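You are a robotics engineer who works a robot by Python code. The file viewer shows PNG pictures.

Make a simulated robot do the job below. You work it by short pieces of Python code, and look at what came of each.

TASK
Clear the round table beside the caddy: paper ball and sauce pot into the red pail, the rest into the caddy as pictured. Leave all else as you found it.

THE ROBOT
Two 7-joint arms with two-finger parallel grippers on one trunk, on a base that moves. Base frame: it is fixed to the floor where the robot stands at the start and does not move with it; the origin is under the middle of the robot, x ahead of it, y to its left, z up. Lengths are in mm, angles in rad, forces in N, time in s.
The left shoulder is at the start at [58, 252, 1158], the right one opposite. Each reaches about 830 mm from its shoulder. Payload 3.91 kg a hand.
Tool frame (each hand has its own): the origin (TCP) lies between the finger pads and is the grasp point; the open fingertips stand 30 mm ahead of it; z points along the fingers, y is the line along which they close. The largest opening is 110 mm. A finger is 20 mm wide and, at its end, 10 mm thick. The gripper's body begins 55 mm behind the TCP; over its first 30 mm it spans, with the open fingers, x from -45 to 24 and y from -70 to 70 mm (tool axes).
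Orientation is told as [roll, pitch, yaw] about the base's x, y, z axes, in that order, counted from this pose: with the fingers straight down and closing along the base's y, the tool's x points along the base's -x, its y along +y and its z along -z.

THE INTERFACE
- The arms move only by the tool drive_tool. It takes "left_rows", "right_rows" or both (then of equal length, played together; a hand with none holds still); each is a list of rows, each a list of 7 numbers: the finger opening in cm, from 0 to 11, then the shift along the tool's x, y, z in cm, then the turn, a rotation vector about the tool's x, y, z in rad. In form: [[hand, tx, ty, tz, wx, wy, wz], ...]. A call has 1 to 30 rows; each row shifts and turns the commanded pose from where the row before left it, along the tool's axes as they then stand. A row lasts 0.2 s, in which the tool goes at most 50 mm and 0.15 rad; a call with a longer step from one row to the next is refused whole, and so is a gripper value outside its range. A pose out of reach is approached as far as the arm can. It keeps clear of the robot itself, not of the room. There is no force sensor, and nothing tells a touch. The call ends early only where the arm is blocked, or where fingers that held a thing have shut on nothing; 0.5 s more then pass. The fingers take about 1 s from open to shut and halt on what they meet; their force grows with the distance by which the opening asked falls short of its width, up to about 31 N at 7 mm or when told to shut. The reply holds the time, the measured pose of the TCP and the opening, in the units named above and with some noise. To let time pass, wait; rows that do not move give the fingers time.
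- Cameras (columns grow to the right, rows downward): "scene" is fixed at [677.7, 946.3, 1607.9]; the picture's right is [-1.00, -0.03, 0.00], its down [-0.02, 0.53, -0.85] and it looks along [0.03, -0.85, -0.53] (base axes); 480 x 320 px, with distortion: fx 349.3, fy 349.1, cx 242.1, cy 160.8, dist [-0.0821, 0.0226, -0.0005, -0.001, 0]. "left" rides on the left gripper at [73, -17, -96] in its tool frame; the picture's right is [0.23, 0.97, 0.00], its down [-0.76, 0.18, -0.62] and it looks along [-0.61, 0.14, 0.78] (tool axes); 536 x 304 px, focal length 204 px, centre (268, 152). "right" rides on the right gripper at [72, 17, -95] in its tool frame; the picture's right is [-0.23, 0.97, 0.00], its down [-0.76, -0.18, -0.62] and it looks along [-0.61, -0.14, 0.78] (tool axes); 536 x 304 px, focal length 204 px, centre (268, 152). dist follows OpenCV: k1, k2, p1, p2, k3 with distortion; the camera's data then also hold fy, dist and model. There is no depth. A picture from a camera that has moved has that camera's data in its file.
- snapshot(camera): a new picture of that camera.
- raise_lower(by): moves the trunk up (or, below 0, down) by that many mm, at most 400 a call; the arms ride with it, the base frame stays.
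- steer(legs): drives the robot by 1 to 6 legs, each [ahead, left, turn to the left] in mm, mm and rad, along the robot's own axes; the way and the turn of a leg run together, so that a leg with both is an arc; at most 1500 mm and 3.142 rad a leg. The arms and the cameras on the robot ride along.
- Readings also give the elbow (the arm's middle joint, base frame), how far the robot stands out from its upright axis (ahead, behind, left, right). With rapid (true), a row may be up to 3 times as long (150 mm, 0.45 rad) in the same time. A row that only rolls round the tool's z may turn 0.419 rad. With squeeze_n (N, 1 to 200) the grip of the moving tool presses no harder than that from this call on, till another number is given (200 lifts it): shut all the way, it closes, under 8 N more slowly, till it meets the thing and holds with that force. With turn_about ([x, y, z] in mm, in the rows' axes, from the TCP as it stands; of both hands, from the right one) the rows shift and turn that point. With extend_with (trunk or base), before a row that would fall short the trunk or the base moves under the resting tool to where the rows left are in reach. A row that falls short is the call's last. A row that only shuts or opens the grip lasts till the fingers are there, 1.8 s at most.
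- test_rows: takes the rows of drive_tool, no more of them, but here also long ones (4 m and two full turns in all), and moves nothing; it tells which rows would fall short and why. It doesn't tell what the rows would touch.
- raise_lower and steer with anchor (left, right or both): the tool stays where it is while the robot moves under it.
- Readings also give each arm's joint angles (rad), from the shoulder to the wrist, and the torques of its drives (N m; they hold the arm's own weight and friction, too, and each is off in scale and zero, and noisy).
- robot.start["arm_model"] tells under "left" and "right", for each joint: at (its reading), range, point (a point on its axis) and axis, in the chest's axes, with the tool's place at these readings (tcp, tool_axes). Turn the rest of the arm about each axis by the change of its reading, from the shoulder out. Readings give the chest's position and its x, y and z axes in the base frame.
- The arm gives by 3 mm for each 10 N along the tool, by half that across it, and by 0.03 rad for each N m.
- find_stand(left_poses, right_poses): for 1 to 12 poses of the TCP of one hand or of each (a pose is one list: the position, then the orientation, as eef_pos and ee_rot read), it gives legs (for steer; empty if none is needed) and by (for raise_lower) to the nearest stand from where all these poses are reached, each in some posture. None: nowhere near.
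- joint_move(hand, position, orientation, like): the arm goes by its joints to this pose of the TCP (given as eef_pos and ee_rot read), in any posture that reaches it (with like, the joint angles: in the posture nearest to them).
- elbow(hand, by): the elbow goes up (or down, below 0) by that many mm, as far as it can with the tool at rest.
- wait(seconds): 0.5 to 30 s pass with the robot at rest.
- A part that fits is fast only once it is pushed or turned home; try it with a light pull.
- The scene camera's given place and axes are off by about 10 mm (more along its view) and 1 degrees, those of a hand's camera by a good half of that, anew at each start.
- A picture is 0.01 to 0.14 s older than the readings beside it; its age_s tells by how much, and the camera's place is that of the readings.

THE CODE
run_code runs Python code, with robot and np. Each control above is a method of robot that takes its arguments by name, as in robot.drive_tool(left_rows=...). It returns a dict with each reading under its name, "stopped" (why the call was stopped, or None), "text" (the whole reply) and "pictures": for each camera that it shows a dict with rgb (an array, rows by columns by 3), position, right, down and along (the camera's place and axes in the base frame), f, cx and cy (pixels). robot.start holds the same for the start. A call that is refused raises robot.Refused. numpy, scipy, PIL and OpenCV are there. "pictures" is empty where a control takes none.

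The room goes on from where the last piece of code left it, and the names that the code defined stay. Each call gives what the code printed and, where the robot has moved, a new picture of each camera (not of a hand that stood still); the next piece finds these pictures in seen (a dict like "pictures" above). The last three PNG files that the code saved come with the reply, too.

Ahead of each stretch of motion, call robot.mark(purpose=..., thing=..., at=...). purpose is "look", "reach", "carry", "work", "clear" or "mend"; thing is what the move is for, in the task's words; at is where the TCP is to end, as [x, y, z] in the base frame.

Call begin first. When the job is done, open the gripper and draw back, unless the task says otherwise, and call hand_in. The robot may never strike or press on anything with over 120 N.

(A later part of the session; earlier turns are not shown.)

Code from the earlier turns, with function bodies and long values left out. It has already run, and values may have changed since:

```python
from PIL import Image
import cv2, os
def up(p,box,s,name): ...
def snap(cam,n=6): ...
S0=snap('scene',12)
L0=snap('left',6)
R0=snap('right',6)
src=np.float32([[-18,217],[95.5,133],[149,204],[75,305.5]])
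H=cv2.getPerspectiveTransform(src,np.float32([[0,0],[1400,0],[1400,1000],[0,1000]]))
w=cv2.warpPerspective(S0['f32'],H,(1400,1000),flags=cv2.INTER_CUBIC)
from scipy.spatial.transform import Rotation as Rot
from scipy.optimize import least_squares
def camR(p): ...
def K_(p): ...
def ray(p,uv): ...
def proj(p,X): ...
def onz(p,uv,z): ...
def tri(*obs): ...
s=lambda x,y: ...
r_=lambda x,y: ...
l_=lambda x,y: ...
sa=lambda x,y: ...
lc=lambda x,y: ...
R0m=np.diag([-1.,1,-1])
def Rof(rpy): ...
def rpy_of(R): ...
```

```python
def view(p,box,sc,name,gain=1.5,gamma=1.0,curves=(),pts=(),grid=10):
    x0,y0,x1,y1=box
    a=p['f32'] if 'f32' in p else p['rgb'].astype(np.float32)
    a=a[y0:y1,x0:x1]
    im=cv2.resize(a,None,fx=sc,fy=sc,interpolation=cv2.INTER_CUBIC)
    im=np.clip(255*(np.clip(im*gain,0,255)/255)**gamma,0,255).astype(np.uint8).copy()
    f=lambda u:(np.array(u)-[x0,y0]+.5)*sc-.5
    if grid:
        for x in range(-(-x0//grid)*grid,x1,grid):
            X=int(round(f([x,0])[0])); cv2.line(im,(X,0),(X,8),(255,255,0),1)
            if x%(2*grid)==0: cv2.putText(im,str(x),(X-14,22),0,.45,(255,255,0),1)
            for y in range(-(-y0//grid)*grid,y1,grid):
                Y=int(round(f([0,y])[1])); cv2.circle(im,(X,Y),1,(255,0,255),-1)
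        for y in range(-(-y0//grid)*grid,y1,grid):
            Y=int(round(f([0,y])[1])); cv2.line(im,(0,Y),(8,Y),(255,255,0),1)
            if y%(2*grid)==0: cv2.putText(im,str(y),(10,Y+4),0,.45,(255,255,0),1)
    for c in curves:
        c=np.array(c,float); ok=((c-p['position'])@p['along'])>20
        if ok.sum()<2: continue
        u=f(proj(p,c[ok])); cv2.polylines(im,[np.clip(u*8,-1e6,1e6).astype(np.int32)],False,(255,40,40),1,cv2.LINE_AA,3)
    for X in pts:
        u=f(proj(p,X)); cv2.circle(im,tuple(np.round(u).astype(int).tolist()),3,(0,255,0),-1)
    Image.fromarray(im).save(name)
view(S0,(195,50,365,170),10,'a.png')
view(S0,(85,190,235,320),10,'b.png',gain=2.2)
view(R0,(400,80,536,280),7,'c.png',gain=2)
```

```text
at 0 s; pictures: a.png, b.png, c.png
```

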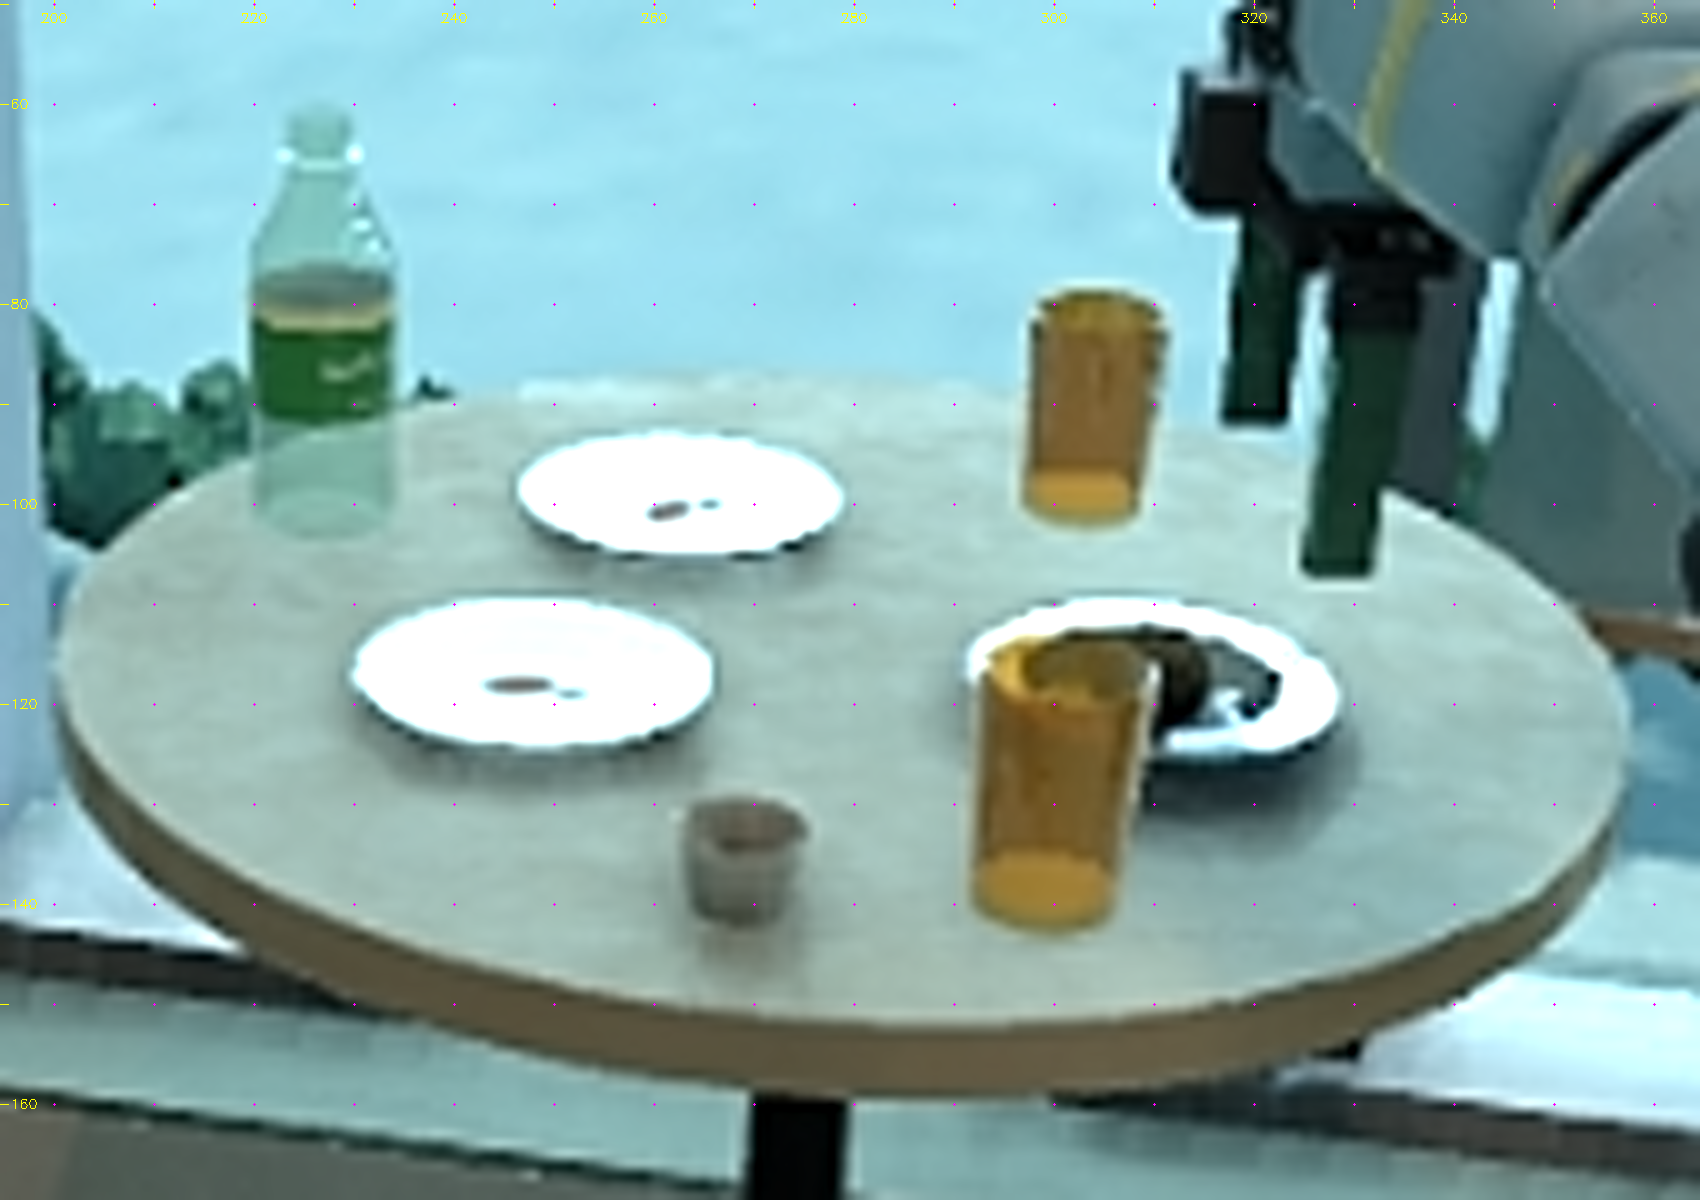

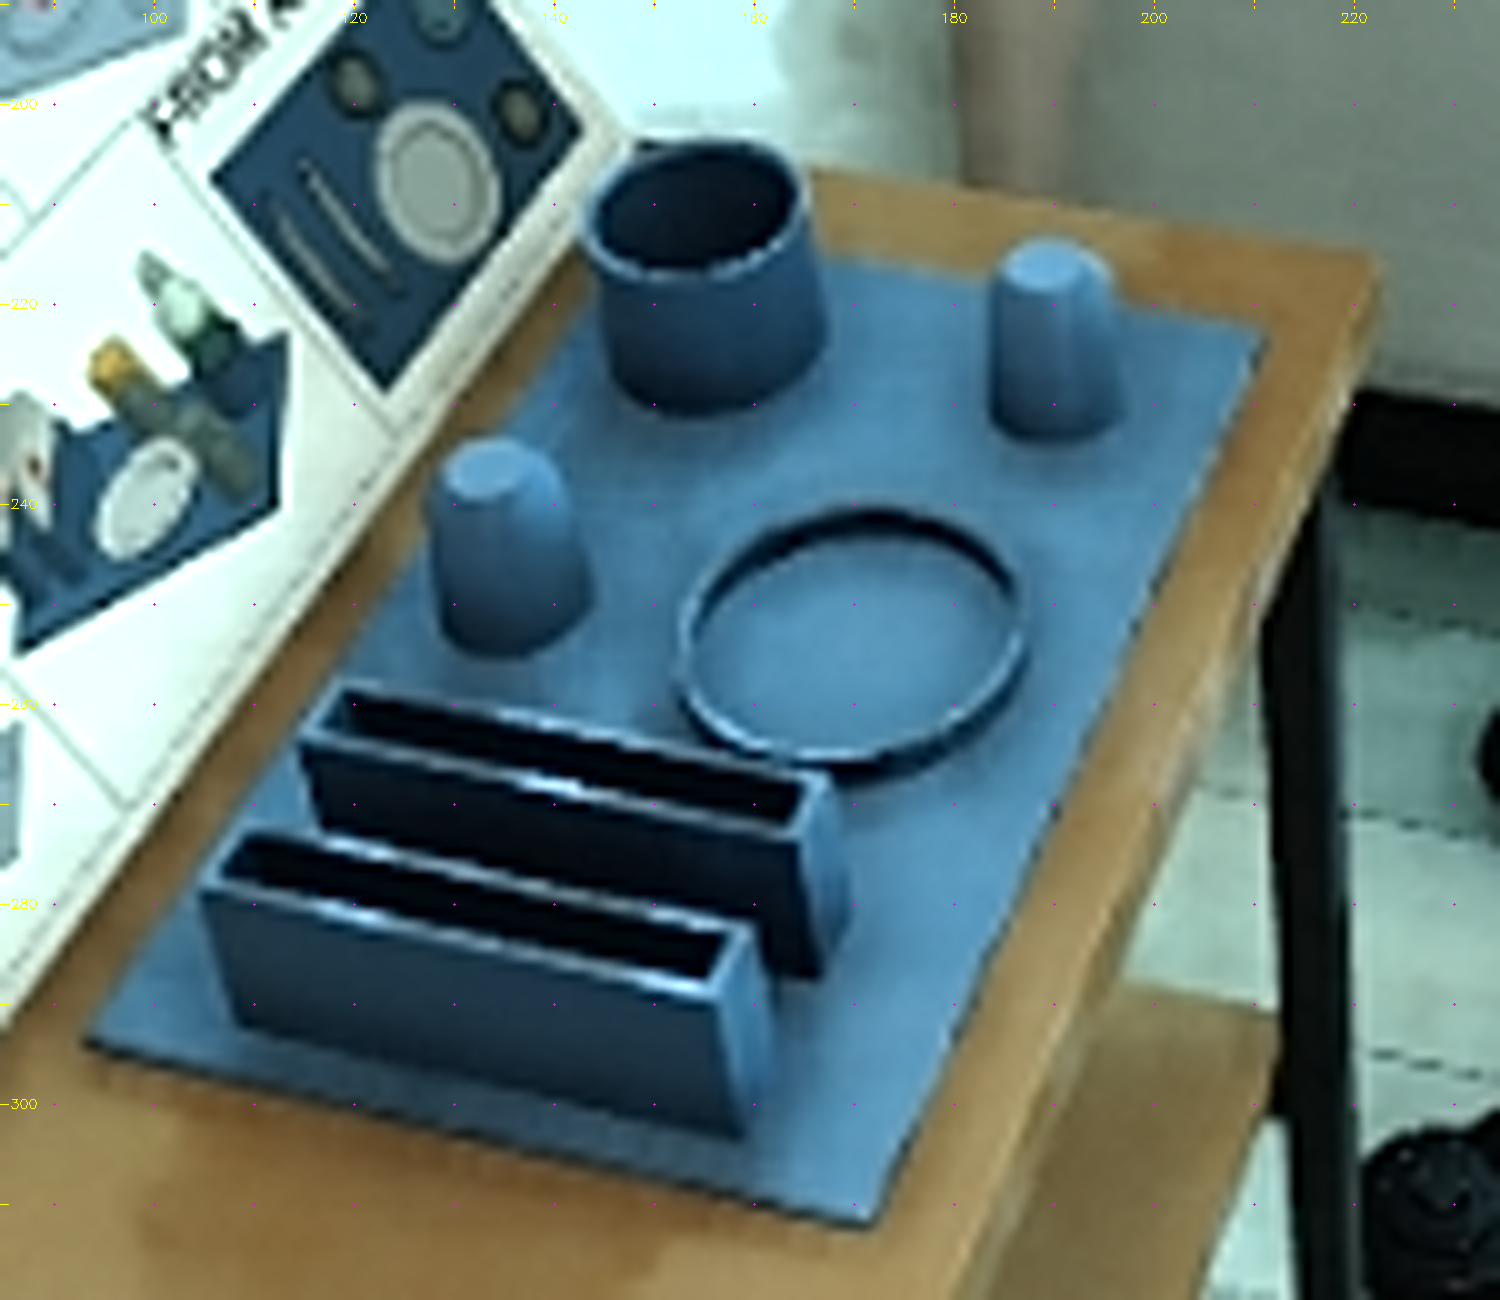

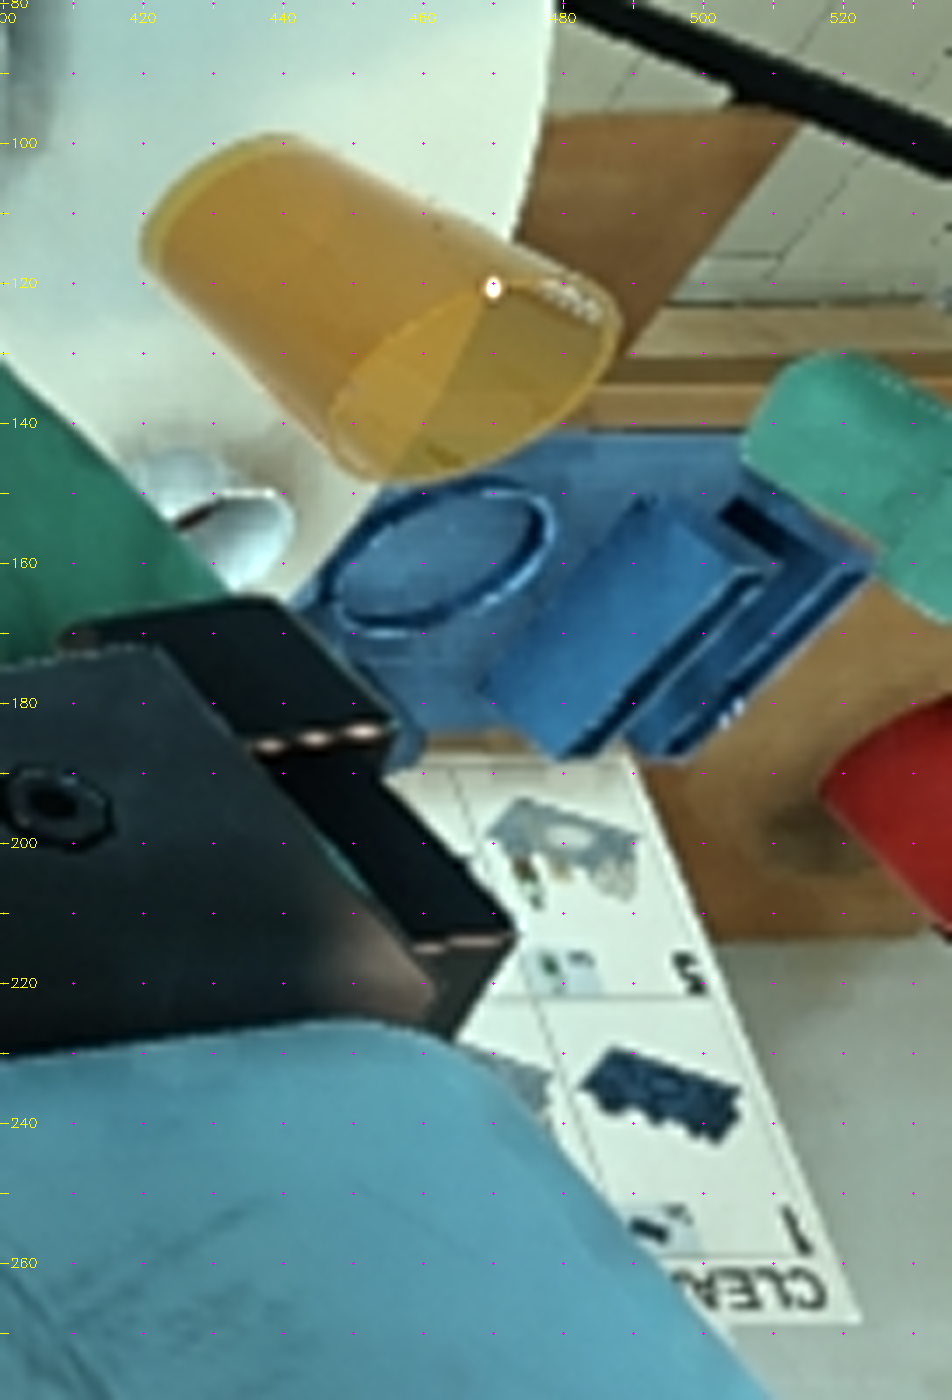

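```python
PR={};V={}
def par(n,v,s):
    v=np.atleast_1d(np.array(v,float)); PR[n]=(v.copy(),np.broadcast_to(np.array(s,float),v.shape).copy()); V[n]=v.copy()
par('scene',[0]*6,[10,10,20,.02,.02,.02]); par('left',[0]*6,[6,6,12,.012,.012,.012]); par('right',[0]*6,[6,6,12,.012,.012,.012])
S0['cam']='scene';L0['cam']='left';R0['cam']='right'
def cor(p,v=None):
    v=V if v is None else v
    if 'R0' not in p: p['R0']=camR(p)
    d=v[p['cam']]; R=p['R0']; q=dict(p); q['position']=p['position']+R@d[:3]
    R=R@Rot.from_rotvec(d[3:]).as_matrix(); q['right'],q['down'],q['along']=R.T; q['Rc']=R; return q
def camR(p):
    if 'Rc' in p: return p['Rc']
    M=np.stack([p['right'],p['down'],p['along']],1); U,s,Vt=np.linalg.svd(M); return U@Vt
def orth(M): U,s,Vt=np.linalg.svd(np.array(M,float)); return U@Vt
MNT={'left':(np.array([73,-17,-96.]),orth(np.array([[0.228,0.9737,0.001],[-0.761,0.179,-0.6235],[-0.6075,0.141,0.7817]]).T)),
     'right':(np.array([72,17,-95.]),orth(np.array([[-0.228,0.9737,-0.001],[-0.761,-0.179,-0.6235],[-0.6075,-0.141,0.7817]]).T))}
def toolof(p):
    if 'R0' not in p: p['R0']=camR(p)
    t,M=MNT[p['cam']]; R=p['R0']@M.T; return p['position']-R@t,R
OBS={}
def o_pt(name,p,uv,f,s=.5):
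    uv=np.array(uv,float); OBS[name]=lambda v,C:((proj(C(p),f(v))-uv)/s).ravel()
def circ_res(q,uv,c,r):
    g=lambda u:np.linalg.norm(onz(q,u,c[2]).reshape(-1,3)[:,:2]-c[:2],axis=1)-r
    n=len(uv); G=g(np.r_[uv,uv+[.3,0],uv+[0,.3]]); g0=G[:n]
    return g0/(np.hypot(G[n:2*n]-g0,G[2*n:]-g0)/.3+1e-6)
def o_circ(name,p,uv,f,s=.5):
    uv=np.array(uv,float).reshape(-1,2); s=s*max(1,np.sqrt(len(uv)/10))
    OBS[name]=lambda v,C:circ_res(C(p),uv,np.array(f(v)[:3]),f(v)[3])/s
def o_line(name,p,uv,f,s=.5):
    uv=np.array(uv,float).reshape(-1,2); s=s*max(1,np.sqrt(len(uv)/4))
    def g(v,C):
        q=C(p);A,B=f(v); n=np.cross(A-q['position'],B-q['position']); n/=np.linalg.norm(n)
        d=ray(q,uv).reshape(-1,3); nc=n@camR(q)
        return (d@n)/(d@q['along'])*q['f']/np.hypot(*nc[:2])/s
    OBS[name]=g
def solve(free=None,obs=None,show=True,thr=1.5):
    names=list(PR) if free is None else free
    on=[k for k in OBS if obs is None or any(k.startswith(o) for o in obs)]
    def unpack(x):
        v=dict(V);i=0
        for n in names: k=len(PR[n][0]); v[n]=PR[n][0]+x[i:i+k]*PR[n][1]; i+=k
        return v
    def parts(x):
        v=unpack(x);cache={}
        def C(p):
            if id(p) not in cache: cache[id(p)]=cor(p,v)
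            return cache[id(p)]
        return [np.atleast_1d(OBS[k](v,C)) for k in on]
    x0=np.concatenate([(V[n]-PR[n][0])/PR[n][1] for n in names])
    r=least_squares(lambda x:np.concatenate(parts(x)+[x]),x0,loss='soft_l1',f_scale=1.5,max_nfev=40)
    V.update(unpack(r.x)); sd=np.sqrt(np.diag(np.linalg.inv(r.jac.T@r.jac)));i=0
    if show:
        for n in names:
            k=len(PR[n][0])
            if show is True or n in show: print(n,np.round(V[n],4 if n in('scene','left','right') else 3 if n=='cad' else 1).tolist(),'+-',np.round(sd[i:i+k]*PR[n][1],3 if n in('scene','left','right','cad') else 1).tolist())
            i+=k
        print({k:round(float(np.sqrt(np.mean(e**2))),1) for k,e in zip(on,parts(r.x)) if np.sqrt(np.mean(e**2))>thr})
f4=lambda x,y:((x+100.5)/4-.5,(y+280.5)/4-.5)
A=lambda x,y:((x+.5)/10+195-.5,(y+.5)/10+50-.5)
B=lambda x,y:((x+.5)/10+85-.5,(y+.5)/10+190-.5)
Cc=lambda x,y:((x+.5)/7+400-.5,(y+.5)/7+80-.5)
TL,RL=toolof(L0);TR,RR=toolof(R0);print(TL,rpy_of(RL),TR,rpy_of(RR))
par('fing',[10,55,30],[.7,.3,.7])
for h,p,T,R,c in(('L',L0,TL,RL,[(614,90),(620,203),(1316,232),(1265,322)]),('R',R0,TR,RR,[(703,253),(743,324),(1288,120),(1290,218)])):
    for i,(sg,u) in enumerate(zip([(1,-1,1),(-1,-1,1),(1,1,1),(-1,1,1)],c)):
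        o_pt(f'tip{h}{i}',p,f4(*u),lambda v,T=T,R=R,sg=sg:T+R@(v['fing']*sg),.7)
par('bolt',[24,25,55,-70],[3,30,30,30])
for h,p,T,R,c in(('L',L0,TL,RL,[(148,629),(598,676),(1472,768),(1765,793)]),('R',R0,TR,RR,[(490,655),(693,623),(1259,540),(1530,500)])):
    for i,(sg,j,u) in enumerate(zip([-1,-1,1,1],[2,1,1,2],c)):
        o_pt(f'bolt{h}{i}',p,f4(*u),lambda v,T=T,R=R,sg=sg,j=j:T+R@[v['bolt'][0],sg*v['bolt'][j],v['bolt'][3]],.7)
o_line('feL0',L0,[f4(620,203),f4(422,505)],lambda v:(TL+RL@(v['fing']*[-1,-1,1]),TL+RL@(v['fing']*[-1,-1,-1])),1.5)
o_line('feL1',L0,[f4(1265,322),f4(1408,632)],lambda v:(TL+RL@(v['fing']*[-1,1,1]),TL+RL@(v['fing']*[-1,1,-1])),1.5)
o_pt('Stip0',S0,A(1255,424),lambda v:TL+RL@[0,-55,30]); o_pt('Stip1',S0,A(1337,577),lambda v:TL+RL@[0,63,30])
par('tab',[590,-290,1050,300],50)
tab=lambda v:v['tab']
o_circ('tabS',S0,[A(*u) for u in[(58,670),(100,553),(200,480),(450,398),(1400,489),(1530,560),(1600,635),(1632,725),(1560,860),(1350,970),(1000,1024),(700,1003),(400,930),(200,835),(90,740)]],tab,.6)
o_circ('tabL',L0,[l_(*u) for u in[(709,5),(733,110),(741,210),(735,300),(712,380),(660,463),(600,512),(560,535)]],tab,.7)
o_circ('tabR',R0,[r_(*u) for u in[(350,3),(240,88),(160,175),(95,310),(79,420),(150,637),(225,708),(992,5),(1070,100),(1112,210),(1114,330),(1100,390)]],tab,.7)
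for n,c in (('cupA',[503,-69]),('cupB',[453,-430]),('pot',[614,-71]),('pl1',[688,-221]),('pl2',[631,-405]),('dish',[450,-220]),('bot',[770,-380])): par(n,c,50)
par('cup',[27,23,85],20);par('potd',[19,14,32],20);par('pld',[65,14],20);par('dishd',[70,20],20)
ctop=lambda n:(lambda v:[*v[n],v['tab'][2]+v['cup'][2],v['cup'][0]]);cbot=lambda n:(lambda v:[*v[n],v['tab'][2],v['cup'][1]])
o_circ('cupAtS',S0,[A(*u) for u in[(1065,634),(985,670),(1157,678),(1070,710)]],ctop('cupA'),.8)
o_circ('cupAbS',S0,[A(*u) for u in[(972,895),(1045,933),(1116,897),(995,921),(1095,922)]],cbot('cupA'))
o_circ('cupBtS',S0,[A(*u) for u in[(1100,288),(1033,313),(1167,316),(1055,295),(1145,296)]],ctop('cupB'))
o_circ('cupBbS',S0,[A(*u) for u in[(1022,497),(1080,524),(1140,500)]],cbot('cupB'))
o_circ('cupAtL',L0,[f4(*u) for u in[(677,190),(705,132),(765,114),(850,142),(897,218),(868,283),(805,303),(720,272)]],ctop('cupA'))
o_circ('cupAbL',L0,[f4(*u) for u in[(785,40),(825,24),(870,38),(897,75)]],cbot('cupA'))
o_circ('cupAtR',R0,[Cc(*u) for u in[(328,420),(350,472),(410,484),(520,450),(600,380),(621,325),(590,288),(495,285),(390,335)]],ctop('cupA'))
o_circ('cupAbR',R0,[Cc(*u) for u in[(138,240),(160,188),(210,150),(275,133)]],cbot('cupA'))
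o_circ('cupBtR',R0,[f4(*u) for u in[(808,297),(830,258),(878,245),(930,262),(948,302),(925,342),(878,356),(828,338)]],ctop('cupB'))
o_circ('cupBbR',R0,[f4(*u) for u in[(848,177),(890,155),(933,180)]],cbot('cupB'))
ptop=lambda v:[*v['pot'],v['tab'][2]+v['potd'][2],v['potd'][0]];pbot=lambda v:[*v['pot'],v['tab'][2],v['potd'][1]]
o_circ('pottL',L0,[f4(*u) for u in[(739,350),(760,387),(805,401),(843,385),(853,360),(830,326),(785,315),(752,327)]],ptop)
o_circ('pottS',S0,[A(*u) for u in[(680,825),(745,796),(809,827)]],ptop)
o_circ('potbS',S0,[A(*u) for u in[(693,905),(742,927),(790,905)]],pbot)
o_circ('pottR',R0,[Cc(*u) for u in[(255,488),(295,520),(270,565),(235,587),(205,502)]],ptop)
prim=lambda n:(lambda v:[*v[n],v['tab'][2]+v['pld'][1],v['pld'][0]])
o_circ('pl1S',S0,[A(*u) for u in[(353,673),(410,617),(535,597),(660,619),(716,675),(660,730),(535,748),(410,728)]],prim('pl1'))
o_circ('pl2S',S0,[A(*u) for u in[(518,490),(570,447),(680,433),(790,452),(843,498),(790,543),(680,557),(570,538)]],prim('pl2'))
o_circ('pl2R',R0,[f4(*u) for u in[(895,440),(925,382),(1005,357),(1085,382),(1112,435),(1085,487),(930,493)]],prim('pl2'))
o_circ('pl1R',R0,[f4(*u) for u in[(1201,465),(1245,408),(1335,382),(1395,399),(1415,428)]],prim('pl1'))
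o_circ('pl1L',L0,[f4(*u) for u in[(540,335),(572,375),(582,420),(555,469),(480,489),(440,486)]],prim('pl1'))
o_circ('pl2L',L0,[l_(*u) for u in[(5,222),(70,270),(110,322),(119,355),(100,386),(55,393),(5,385)]],prim('pl2'))
drim=lambda v:[*v['dish'],v['tab'][2]+v['dishd'][1],v['dishd'][0]]
o_circ('dishS',S0,[A(*u) for u in[(967,663),(1030,612),(1130,597),(1270,628),(1339,695),(1290,745),(1200,757)]],drim)
o_circ('dishR',R0,[r_(*u) for u in[(571,380),(595,305),(660,248),(745,229),(820,252),(845,310),(825,390),(590,445)]],drim,.7)
o_circ('dishL',L0,[l_(*u) for u in[(84,5),(115,75),(200,160),(280,203),(345,210),(405,180),(432,110),(410,10)]],drim,1)
par('st',[631,-405,1053,688,-221,1053],50)
o_pt('st0',S0,A(668,511),lambda v:v['st'][:3]);o_pt('st1',R0,f4(1009,436),lambda v:v['st'][:3])
par('cad',[794,107,840,-.1],[50,50,50,.3])
def cadp(v,a,b,z=0):  # a: along front edge (to +y), b: depth
    x,y,z0,t=v['cad']; return np.array([x+b*np.cos(t)-a*np.sin(t),y+b*np.sin(t)+a*np.cos(t),z0+z])
par('cadd',[350,230],100);par('ring',[170,80,12,52],100);par('slot',[260,310,40,185,30,55],100);par('hold',[50,180,60,36],100);par('peg',[50,55,170,190,55,21],100)
o_pt('c0S',S0,B(1267,331),lambda v:cadp(v,0,0));o_pt('c0L',L0,f4(1036,366),lambda v:cadp(v,0,0))
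o_pt('c1S',S0,B(872,1222),lambda v:cadp(v,v['cadd'][0],0));o_pt('c2S',S0,B(84,1040),lambda v:cadp(v,*v['cadd']))
o_pt('c3L',L0,f4(929,523),lambda v:cadp(v,0,v['cadd'][1]),.8)
o_line('ceL',L0,[f4(1330,470)],lambda v:(cadp(v,0,0),cadp(v,300,0)))
o_line('ceR',R0,[Cc(560,432),Cc(740,434)],lambda v:(cadp(v,0,0),cadp(v,300,0)))
def slotc(v,k,ia,ib,top=1):
    s_=v['slot']; return cadp(v,s_[k]+(ia-.5)*s_[4],s_[2+ib],s_[5]*top)
for k,c in enumerate([[(829,773),(338,682),(799,838),(297,741),(821,980)],[(750,925),(243,825),(715,996),(198,889),(741,1138)]]):
    for j,(u,ix) in enumerate(zip(c,[(0,0),(0,1),(1,0),(1,1),(1,0,0)])): o_pt(f'slS{k}{j}',S0,B(*u),lambda v,k=k,ix=ix:slotc(v,k,*ix))
o_pt('slS15',S0,B(236,1024),lambda v:slotc(v,1,1,1,0))
o_pt('slL',L0,f4(1343,560),lambda v:slotc(v,1,1,0),1);o_pt('slR',R0,Cc(875,562),lambda v:slotc(v,1,1,0),1);o_pt('slR2',R0,Cc(645,497),lambda v:slotc(v,0,0,0,0),1);o_pt('slR3',R0,Cc(477,690),lambda v:slotc(v,0,0,1,0),1)
ring=lambda v:[*cadp(v,*v['ring'][:3]),v['ring'][3]]
o_circ('ringS',S0,[B(*u) for u in[(685,650),(725,735),(820,762),(950,718),(1022,620),(985,537),(880,503),(760,535)]],ring)
o_circ('ringL',L0,[lc(*u) for u in[(606,465),(630,497),(675,507),(725,492),(748,458)]],ring,.7)
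o_circ('ringR',R0,[Cc(*u) for u in[(335,615),(390,633),(480,603),(535,560),(550,520)]],ring,.7)
htop=lambda v:[*cadp(v,*v['hold'][:3]),v['hold'][3]];hbot=lambda v:[*cadp(v,*v['hold'][:2]),v['hold'][3]]
o_circ('holdS',S0,[B(*u) for u in[(582,225),(610,272),(670,283),(760,258),(808,195),(780,148),(720,137)]],htop)
o_circ('holdSb',S0,[B(*u) for u in[(615,380),(695,415),(780,392),(829,330)]],hbot)
o_circ('holdL',L0,[lc(*u) for u in[(424,547),(445,574),(480,581),(512,570),(525,548),(480,520)]],htop,.7)
o_circ('holdLb',L0,[lc(*u) for u in[(430,472),(470,456),(512,472)]],hbot,.7)
for k,(t,b) in enumerate([((1042,265),[(990,412),(1055,442),(1122,405)]),((488,470),[(440,625),(505,657),(560,640),(593,590)])]):
    o_pt(f'pegS{k}',S0,B(*t),lambda v,k=k:cadp(v,*v['peg'][2*k:2*k+2],v['peg'][4]))
    o_circ(f'pegSb{k}',S0,[B(*u) for u in b],lambda v,k=k:[*cadp(v,*v['peg'][2*k:2*k+2]),v['peg'][5]])
o_circ('pegLb0',L0,[lc(*u) for u in[(513,385),(545,365),(578,382)]],lambda v:[*cadp(v,*v['peg'][:2]),v['peg'][5]],.7)
o_circ('pegLb1',L0,[lc(*u) for u in[(578,535),(605,519),(634,533)]],lambda v:[*cadp(v,*v['peg'][2:4]),v['peg'][5]],.7)
par('botd',[30,170,13],30)
o_circ('botb',S0,[A(*u) for u in[(255,510),(325,538),(395,510)]],lambda v:[*v['bot'],v['tab'][2],v['botd'][0]])
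o_circ('bott',S0,[A(*u) for u in[(286,118),(320,104),(353,118)]],lambda v:[*v['bot'],v['tab'][2]+v['botd'][1],v['botd'][2]])
import time;t=time.time();solve();print(time.time()-t)
```

```text
[ 430.17  -27.54 1259.6 ] [-0.  0.  0.] [ 314.5  -351.94 1320.98] [-0. -0. -0.]
scene [3.5818, 2.1325, -12.1639, 0.0038, 0.0266, 0.0022] +- [3.568, 2.853, 5.824, 0.003, 0.003, 0.002]
left [-0.128, -1.1173, 13.652, 0.0047, 0.0003, 0.0094] +- [0.292, 0.627, 0.882, 0.003, 0.002, 0.002]
right [-4.4598, -1.085, -12.9187, 0.0042, 0.0032, 0.007] +- [0.277, 0.665, 0.994, 0.003, 0.002, 0.002]
fing [9.6, 55.2, 29.7] +- [0.2, 0.3, 0.7]
bolt [22.4, 25.2, 45.9, -62.7] +- [0.7, 0.3, 0.6, 0.9]
tab [534.4, -285.7, 1068.2, 298.8] +- [1.4, 0.7, 1.3, 0.9]
cupA [485.0, -66.0] +- [0.7, 0.4]
cupB [420.7, -420.6] +- [1.0, 0.7]
pot [585.8, -64.0] +- [1.2, 0.6]
pl1 [652.7, -222.0] +- [1.5, 0.8]
pl2 [589.4, -400.9] +- [1.4, 1.0]
dish [426.1, -210.2] +- [0.9, 0.6]
bot [737.5, -399.4] +- [2.4, 5.9]
cup [29.0, 24.4, 84.4] +- [0.2, 0.4, 0.8]
potd [22.3, 17.1, 27.2] +- [0.3, 1.4, 0.9]
pld [66.3, 10.4] +- [0.4, 0.8]
dishd [66.7, 17.3] +- [0.4, 1.0]
st [595.2, -398.2, 1070.3, 688.0, -221.0, 1053.0] +- [2.2, 1.5, 2.3, 50.0, 50.0, 50.0]
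cad [768.838, 102.749, 851.627, -0.211] +- [2.407, 1.987, 2.642, 0.004]
cadd [339.6, 219.0] +- [2.4, 2.2]
ring [164.0, 75.5, 10.5, 49.3] +- [1.8, 1.3, 1.3, 0.6]
slot [263.7, 313.8, 41.4, 182.2, 21.5, 54.3] +- [2.1, 2.1, 1.2, 1.7, 1.1, 1.3]
hold [48.2, 170.9, 55.4, 35.3] +- [1.8, 1.6, 1.3, 0.6]
peg [47.1, 56.0, 169.4, 180.8, 53.6, 21.9] +- [1.9, 1.4, 2.0, 1.6, 1.8, 0.7]
botd [29.0, 165.7, 14.2] +- [1.4, 2.2, 2.8]
{'boltL3': 1.7}
6.362641334533691
at 0 s; pictures: none, as the robot has not moved
```

```python
th=np.linspace(0,2*np.pi,73)
def circ(c): return np.c_[c[0]+c[3]*np.cos(th),c[1]+c[3]*np.sin(th),np.full(len(th),c[2])]
def tabcurves():
    v=V; return [circ(f(v)) for f in(tab,ctop('cupA'),cbot('cupA'),ctop('cupB'),cbot('cupB'),ptop,pbot,prim('pl1'),prim('pl2'),drim)]+[circ([*v['bot'],v['tab'][2],v['botd'][0]]),circ([*v['bot'],v['tab'][2]+v['botd'][1],v['botd'][2]])]
def cadcurves():
    v=V;a,b=v['cadd']; c=[[cadp(v,0,0),cadp(v,a,0),cadp(v,a,b),cadp(v,0,b),cadp(v,0,0)],circ(ring(v)),circ(htop(v)),circ(hbot(v))]
    for k in(0,1):
        c.append([slotc(v,k,*i) for i in[(0,0),(0,1),(1,1),(1,0),(0,0)]]); c.append(circ([*cadp(v,*v['peg'][2*k:2*k+2]),v['peg'][5]])); c.append(circ([*cadp(v,*v['peg'][2*k:2*k+2],v['peg'][4]),12]))
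    return c
S=cor(S0);L=cor(L0);Rr=cor(R0)
view(S,(0,0,480,320),4,'a.png',gain=2,curves=tabcurves()+cadcurves(),grid=20)
view(L,(0,0,300,200),6,'b.png',gain=1.1,curves=tabcurves())
view(Rr,(220,50,500,210),6,'c.png',gain=1.3,curves=tabcurves()+cadcurves())
def tocad(X):
    x,y,z,t=V['cad'];d=np.array(X)-[x,y,z]; return np.array([-d[0]*np.sin(t)+d[1]*np.cos(t),d[0]*np.cos(t)+d[1]*np.sin(t),d[2]])
zc=848
for n,X in dict(tabcorner=onz(S,B(1383,262),zc),post0=onz(S,(75,305.5),zc),post0R=onz(Rr,Cc(628,750),zc),post1=onz(S,B(635,145),zc),pail1=onz(Rr,Cc(820,780),zc),pail2=onz(Rr,Cc(870,722),zc),pail3=onz(Rr,Cc(945,698),zc),back=onz(Rr,Cc(800,940),zc)).items(): print(n,X,tocad(X))
for z in (950,1000,1050): print(onz(S,(12,317),z),onz(S,(95.5,133),z+100),tocad(onz(S,(95.5,133),z+100)),tocad(onz(Rr,Cc(860,1322),z+100)))
for u in [(241,267),(297,275),(230,312),(292,319),(217,320),(372,300)]: print(u,onz(S,u,15))
```

```text
tabcorner [733.76  66.27 848.  ] [-43.   -26.67  -3.63]
post0 [1089.    423.77  848.  ] [380.85 245.98  -3.63]
post0R [1084.79  425.86  848.  ] [382.02 241.44  -3.63]
post1 [996.99  11.09 848.  ] [-41.94 242.28  -3.63]
pail1 [1144.69  554.05  848.  ] [519.9  273.22  -3.63]
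pail2 [1091.86  556.61  848.  ] [511.36 221.01  -3.63]
pail3 [1078.85  588.94  848.  ] [540.25 201.54  -3.63]
back [1333.87  625.96  848.  ] [629.76 443.18  -3.63]
[1158.25  529.88  950.  ] [1192.73 -130.75 1050.  ] [-139.74  463.34  198.37] [554.96 551.73 198.37]
[1121.69  562.16 1000.  ] [1146.6   -34.01 1100.  ] [-54.77 398.   248.37] [408.74 420.57 248.37]
[1085.12  594.45 1050.  ] [1100.47   62.74 1150.  ] [ 30.2  332.67 298.37] [262.53 289.41 298.37]
(241, 267) [ 668.88 -447.71   15.  ]
(297, 275) [ 346.13 -391.64   15.  ]
(230, 312) [ 722.99 -145.09   15.  ]
(292, 319) [ 406.18 -107.08   15.  ]
(217, 320) [787.1  -97.53  15.  ]
(372, 300) [ -41.3  -219.64   15.  ]
at 0 s; pictures: a.png, b.png, c.png
```

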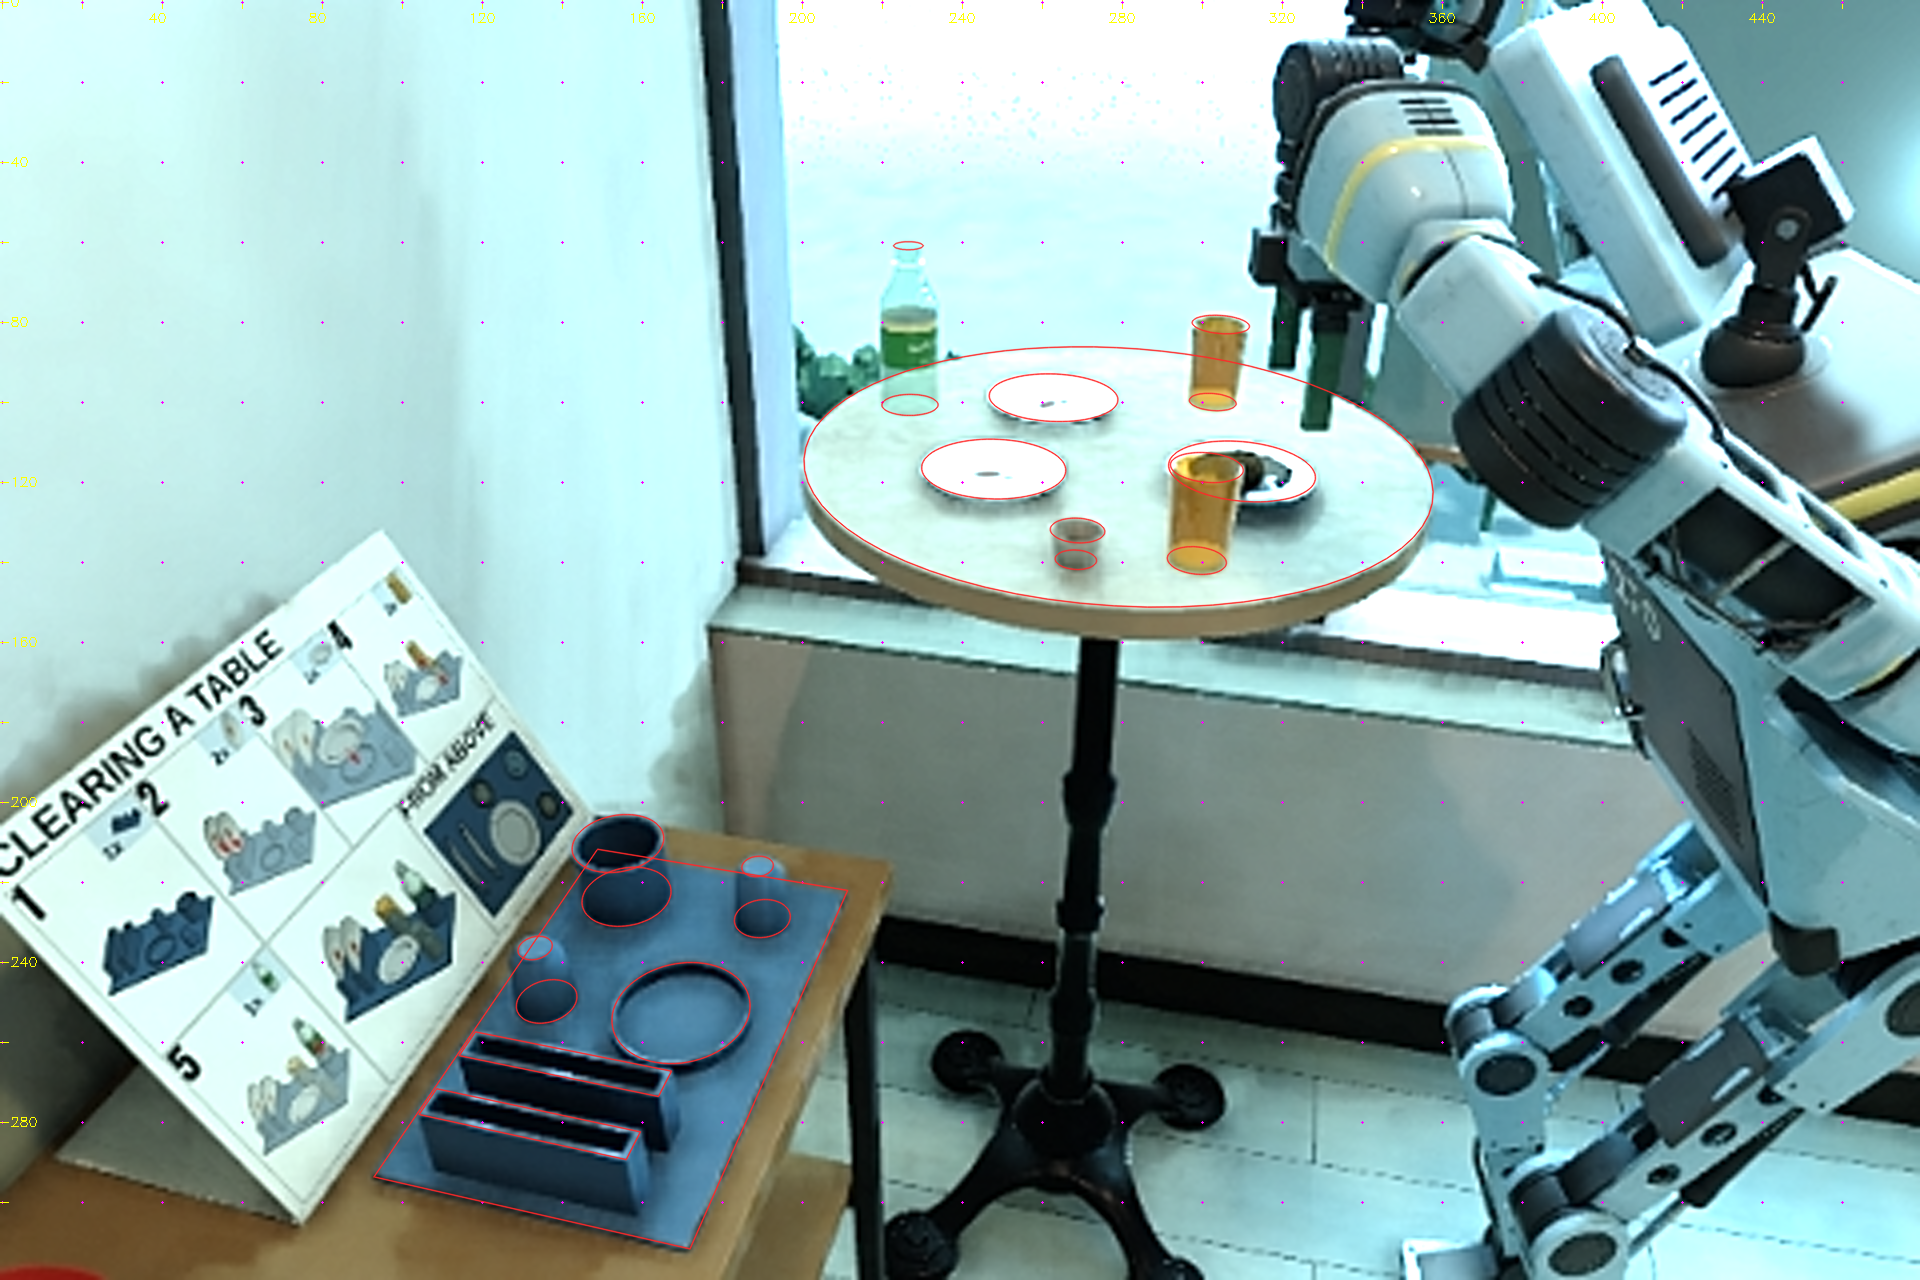

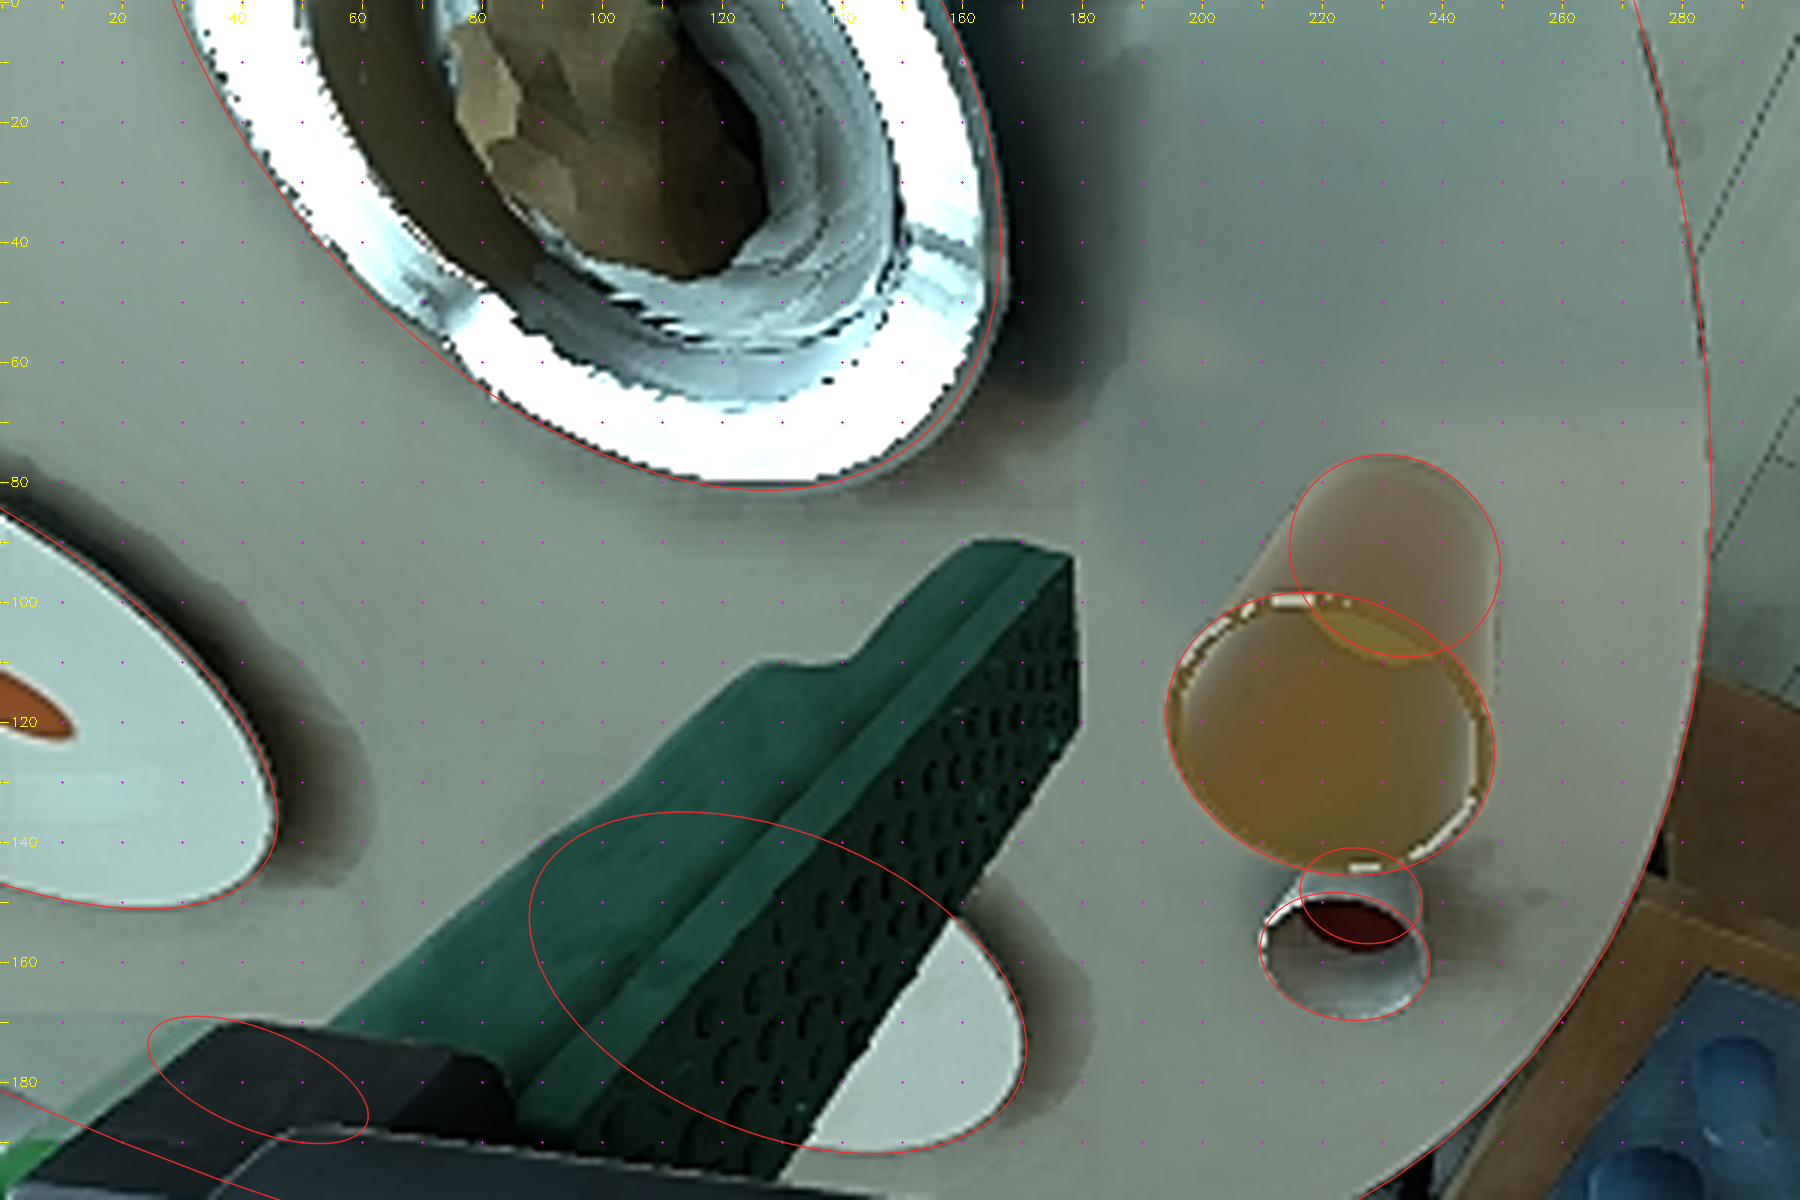

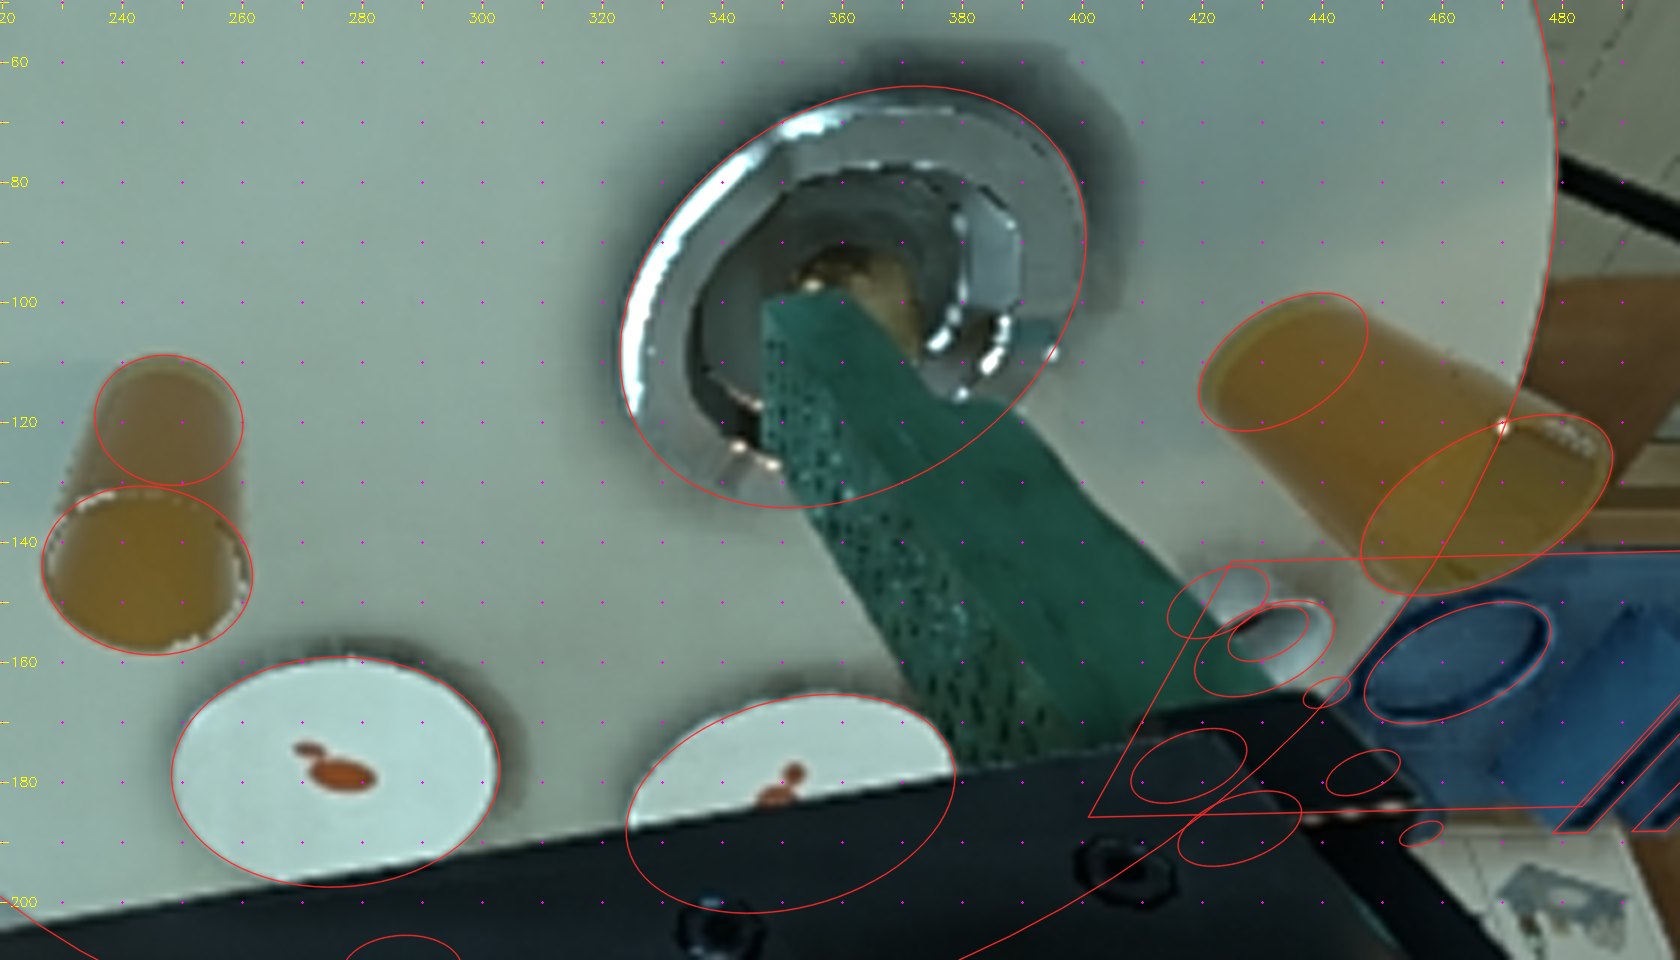

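```python
AM=robot.start['arm_model']
def rodr(a,t):
    K=np.array([[0,-a[2],a[1]],[a[2],0,-a[0]],[-a[1],a[0],0]]); return np.eye(3)+np.sin(t)*K+(1-np.cos(t))*K@K
AMn={h:dict(at=np.array(m['at']),pt=np.array(m['point']),ax=np.array(m['axis'])/np.linalg.norm(m['axis'],axis=1,keepdims=True),tcp=np.array(m['tcp']),R=orth(np.array(m['tool_axes']).T),rng=np.array(m['range'])) for h,m in AM.items()}
def fk(h,q,ch):
    m=AMn[h];R=ch[1].copy();t=np.array(ch[0],float);P=[];Ax=[]
    for i in range(7):
        P.append(R@m['pt'][i]+t);Ax.append(R@m['ax'][i])
        Ri=rodr(m['ax'][i],q[i]-m['at'][i]); t=t+R@(m['pt'][i]-Ri@m['pt'][i]); R=R@Ri
    return R@m['tcp']+t,R@m['R'],np.array(P),np.array(Ax)
def chest(r): return np.array(r['chest position']),orth(np.array(r['chest axes']).T)
st=robot.start
for h in('left','right'):
    T,R,Pp,Ax=fk(h,st[h+'_joint angles'],chest(st));print(T,rpy_of(R));print(Pp)
    print(fk(h,np.zeros(7),(np.zeros(3),np.eye(3))))
print(robot.test_rows(left_rows=[[6,0,-18,10,0,0,-0.8],[6,0,0,5,0,0,0]]))
def ony(p,uv,y): d=ray(p,uv); return p['position']+d*(y-p['position'][1])/d[1]
print('knees',ony(S,(363,255),-120),ony(S,(376,298),120),'toe',onz(S,(351,311),10),'torso',ony(S,(400,165),0),'head',ony(S,(372,14),50))
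print(robot.find_stand(left_poses=[[1150,620,950,0,0,0],[586,-64,1100,0,0,-1.2],[944,386,980,0,0,-.2]],right_poses=[[578,-475,1100,0,0,-1.5],[640,-110,1100,0,0,-1.5]]))
```

```text
[ 430.45  -26.26 1262.  ] [-0. -0.  0.]
[[  57.57  183.4  1158.85]
 [  57.57  253.4  1158.85]
 [ 144.61  259.21 1207.4 ]
 [ 345.79  243.57 1327.64]
 [ 390.21  164.26 1375.48]
 [ 430.34  -26.04 1451.95]
 [ 430.39  -26.07 1396.91]]
(array([  20.07,  251.83, -829.97]), array([[-1., -0., -0.],
       [-0.,  1., -0.],
       [ 0., -0., -1.]]), array([[  20.  ,  182.  ,    0.  ],
       [  20.  ,  252.  ,    0.  ],
       [  20.02,  252.02,  -99.83],
       [  50.04,  251.96, -332.8 ],
       [  20.06,  251.95, -431.05],
       [  20.06,  251.9 , -640.02],
       [  20.09,  251.85, -695.06]]), array([[ 0., -1.,  0.],
       [ 1.,  0., -0.],
       [ 0.,  0.,  1.],
       [ 0., -1.,  0.],
       [ 0.,  0.,  1.],
       [-0., -1.,  0.],
       [ 0.,  0.,  1.]]))
[ 312.   -351.16 1322.03] [ 0. -0. -0.]
[[  57.57 -180.6  1158.85]
 [  57.57 -250.6  1158.85]
 [  54.59 -327.78 1222.09]
 [  71.03 -496.56 1384.59]
 [ 151.04 -463.78 1440.23]
 [ 311.82 -351.43 1511.97]
 [ 311.87 -351.31 1457.02]]
(array([  20. , -251.9, -829.9]), array([[-1.,  0.,  0.],
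       [ 0.,  1.,  0.],
       [-0.,  0., -1.]]), array([[  20.  , -182.  ,    0.  ],
       [  20.  , -252.  ,    0.  ],
       [  20.02, -251.97,  -99.83],
       [  50.03, -251.99, -332.77],
       [  20.01, -251.97, -431.11],
       [  20.07, -251.89, -639.96],
       [  20.05, -251.94, -694.91]]), array([[ 0., -1.,  0.],
       [-1.,  0., -0.],
       [-0.,  0., -1.],
       [-0., -1., -0.],
       [ 0.,  0., -1.],
       [-0., -1., -0.],
       [ 0.,  0., -1.]]))
{'stopped': None, 'text': "left hand would fall short: row 1, 2 (row 1: the arm would meet the robot's body; short by 107.0 mm and 0.419 rad; no clear posture reaches the last pose from here; it does with the base 0.0 mm ahead and -100.0 to the left; it does with the tool turned by [-0.367, -0.384, 0.0] rad about the base axes; with extend_with the robot looks for a place from which the rows are in reach)", 'left hand would fall short': "row 1, 2 (row 1: the arm would meet the robot's body; short by 107.0 mm and 0.419 rad; no clear posture reaches the last pose from here; it does with the base 0.0 mm ahead and -100.0 to the left; it does with the tool turned by [-0.367, -0.384, 0.0] rad about the base axes; with extend_with the robot looks for a place from which the rows are in reach)", 'pictures': {}}
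knees [ 131.6  -120.    468.47] [152.05 120.   487.87] toe [  88.98 -156.26   10.  ] torso [ 152.28    0.   1014.92] head [ 356.64   50.   1484.43]
{'stopped': None, 'text': 'legs: None\nby: None', 'legs': None, 'by': None, 'pictures': {}}
at 0 s; pictures: scene
```

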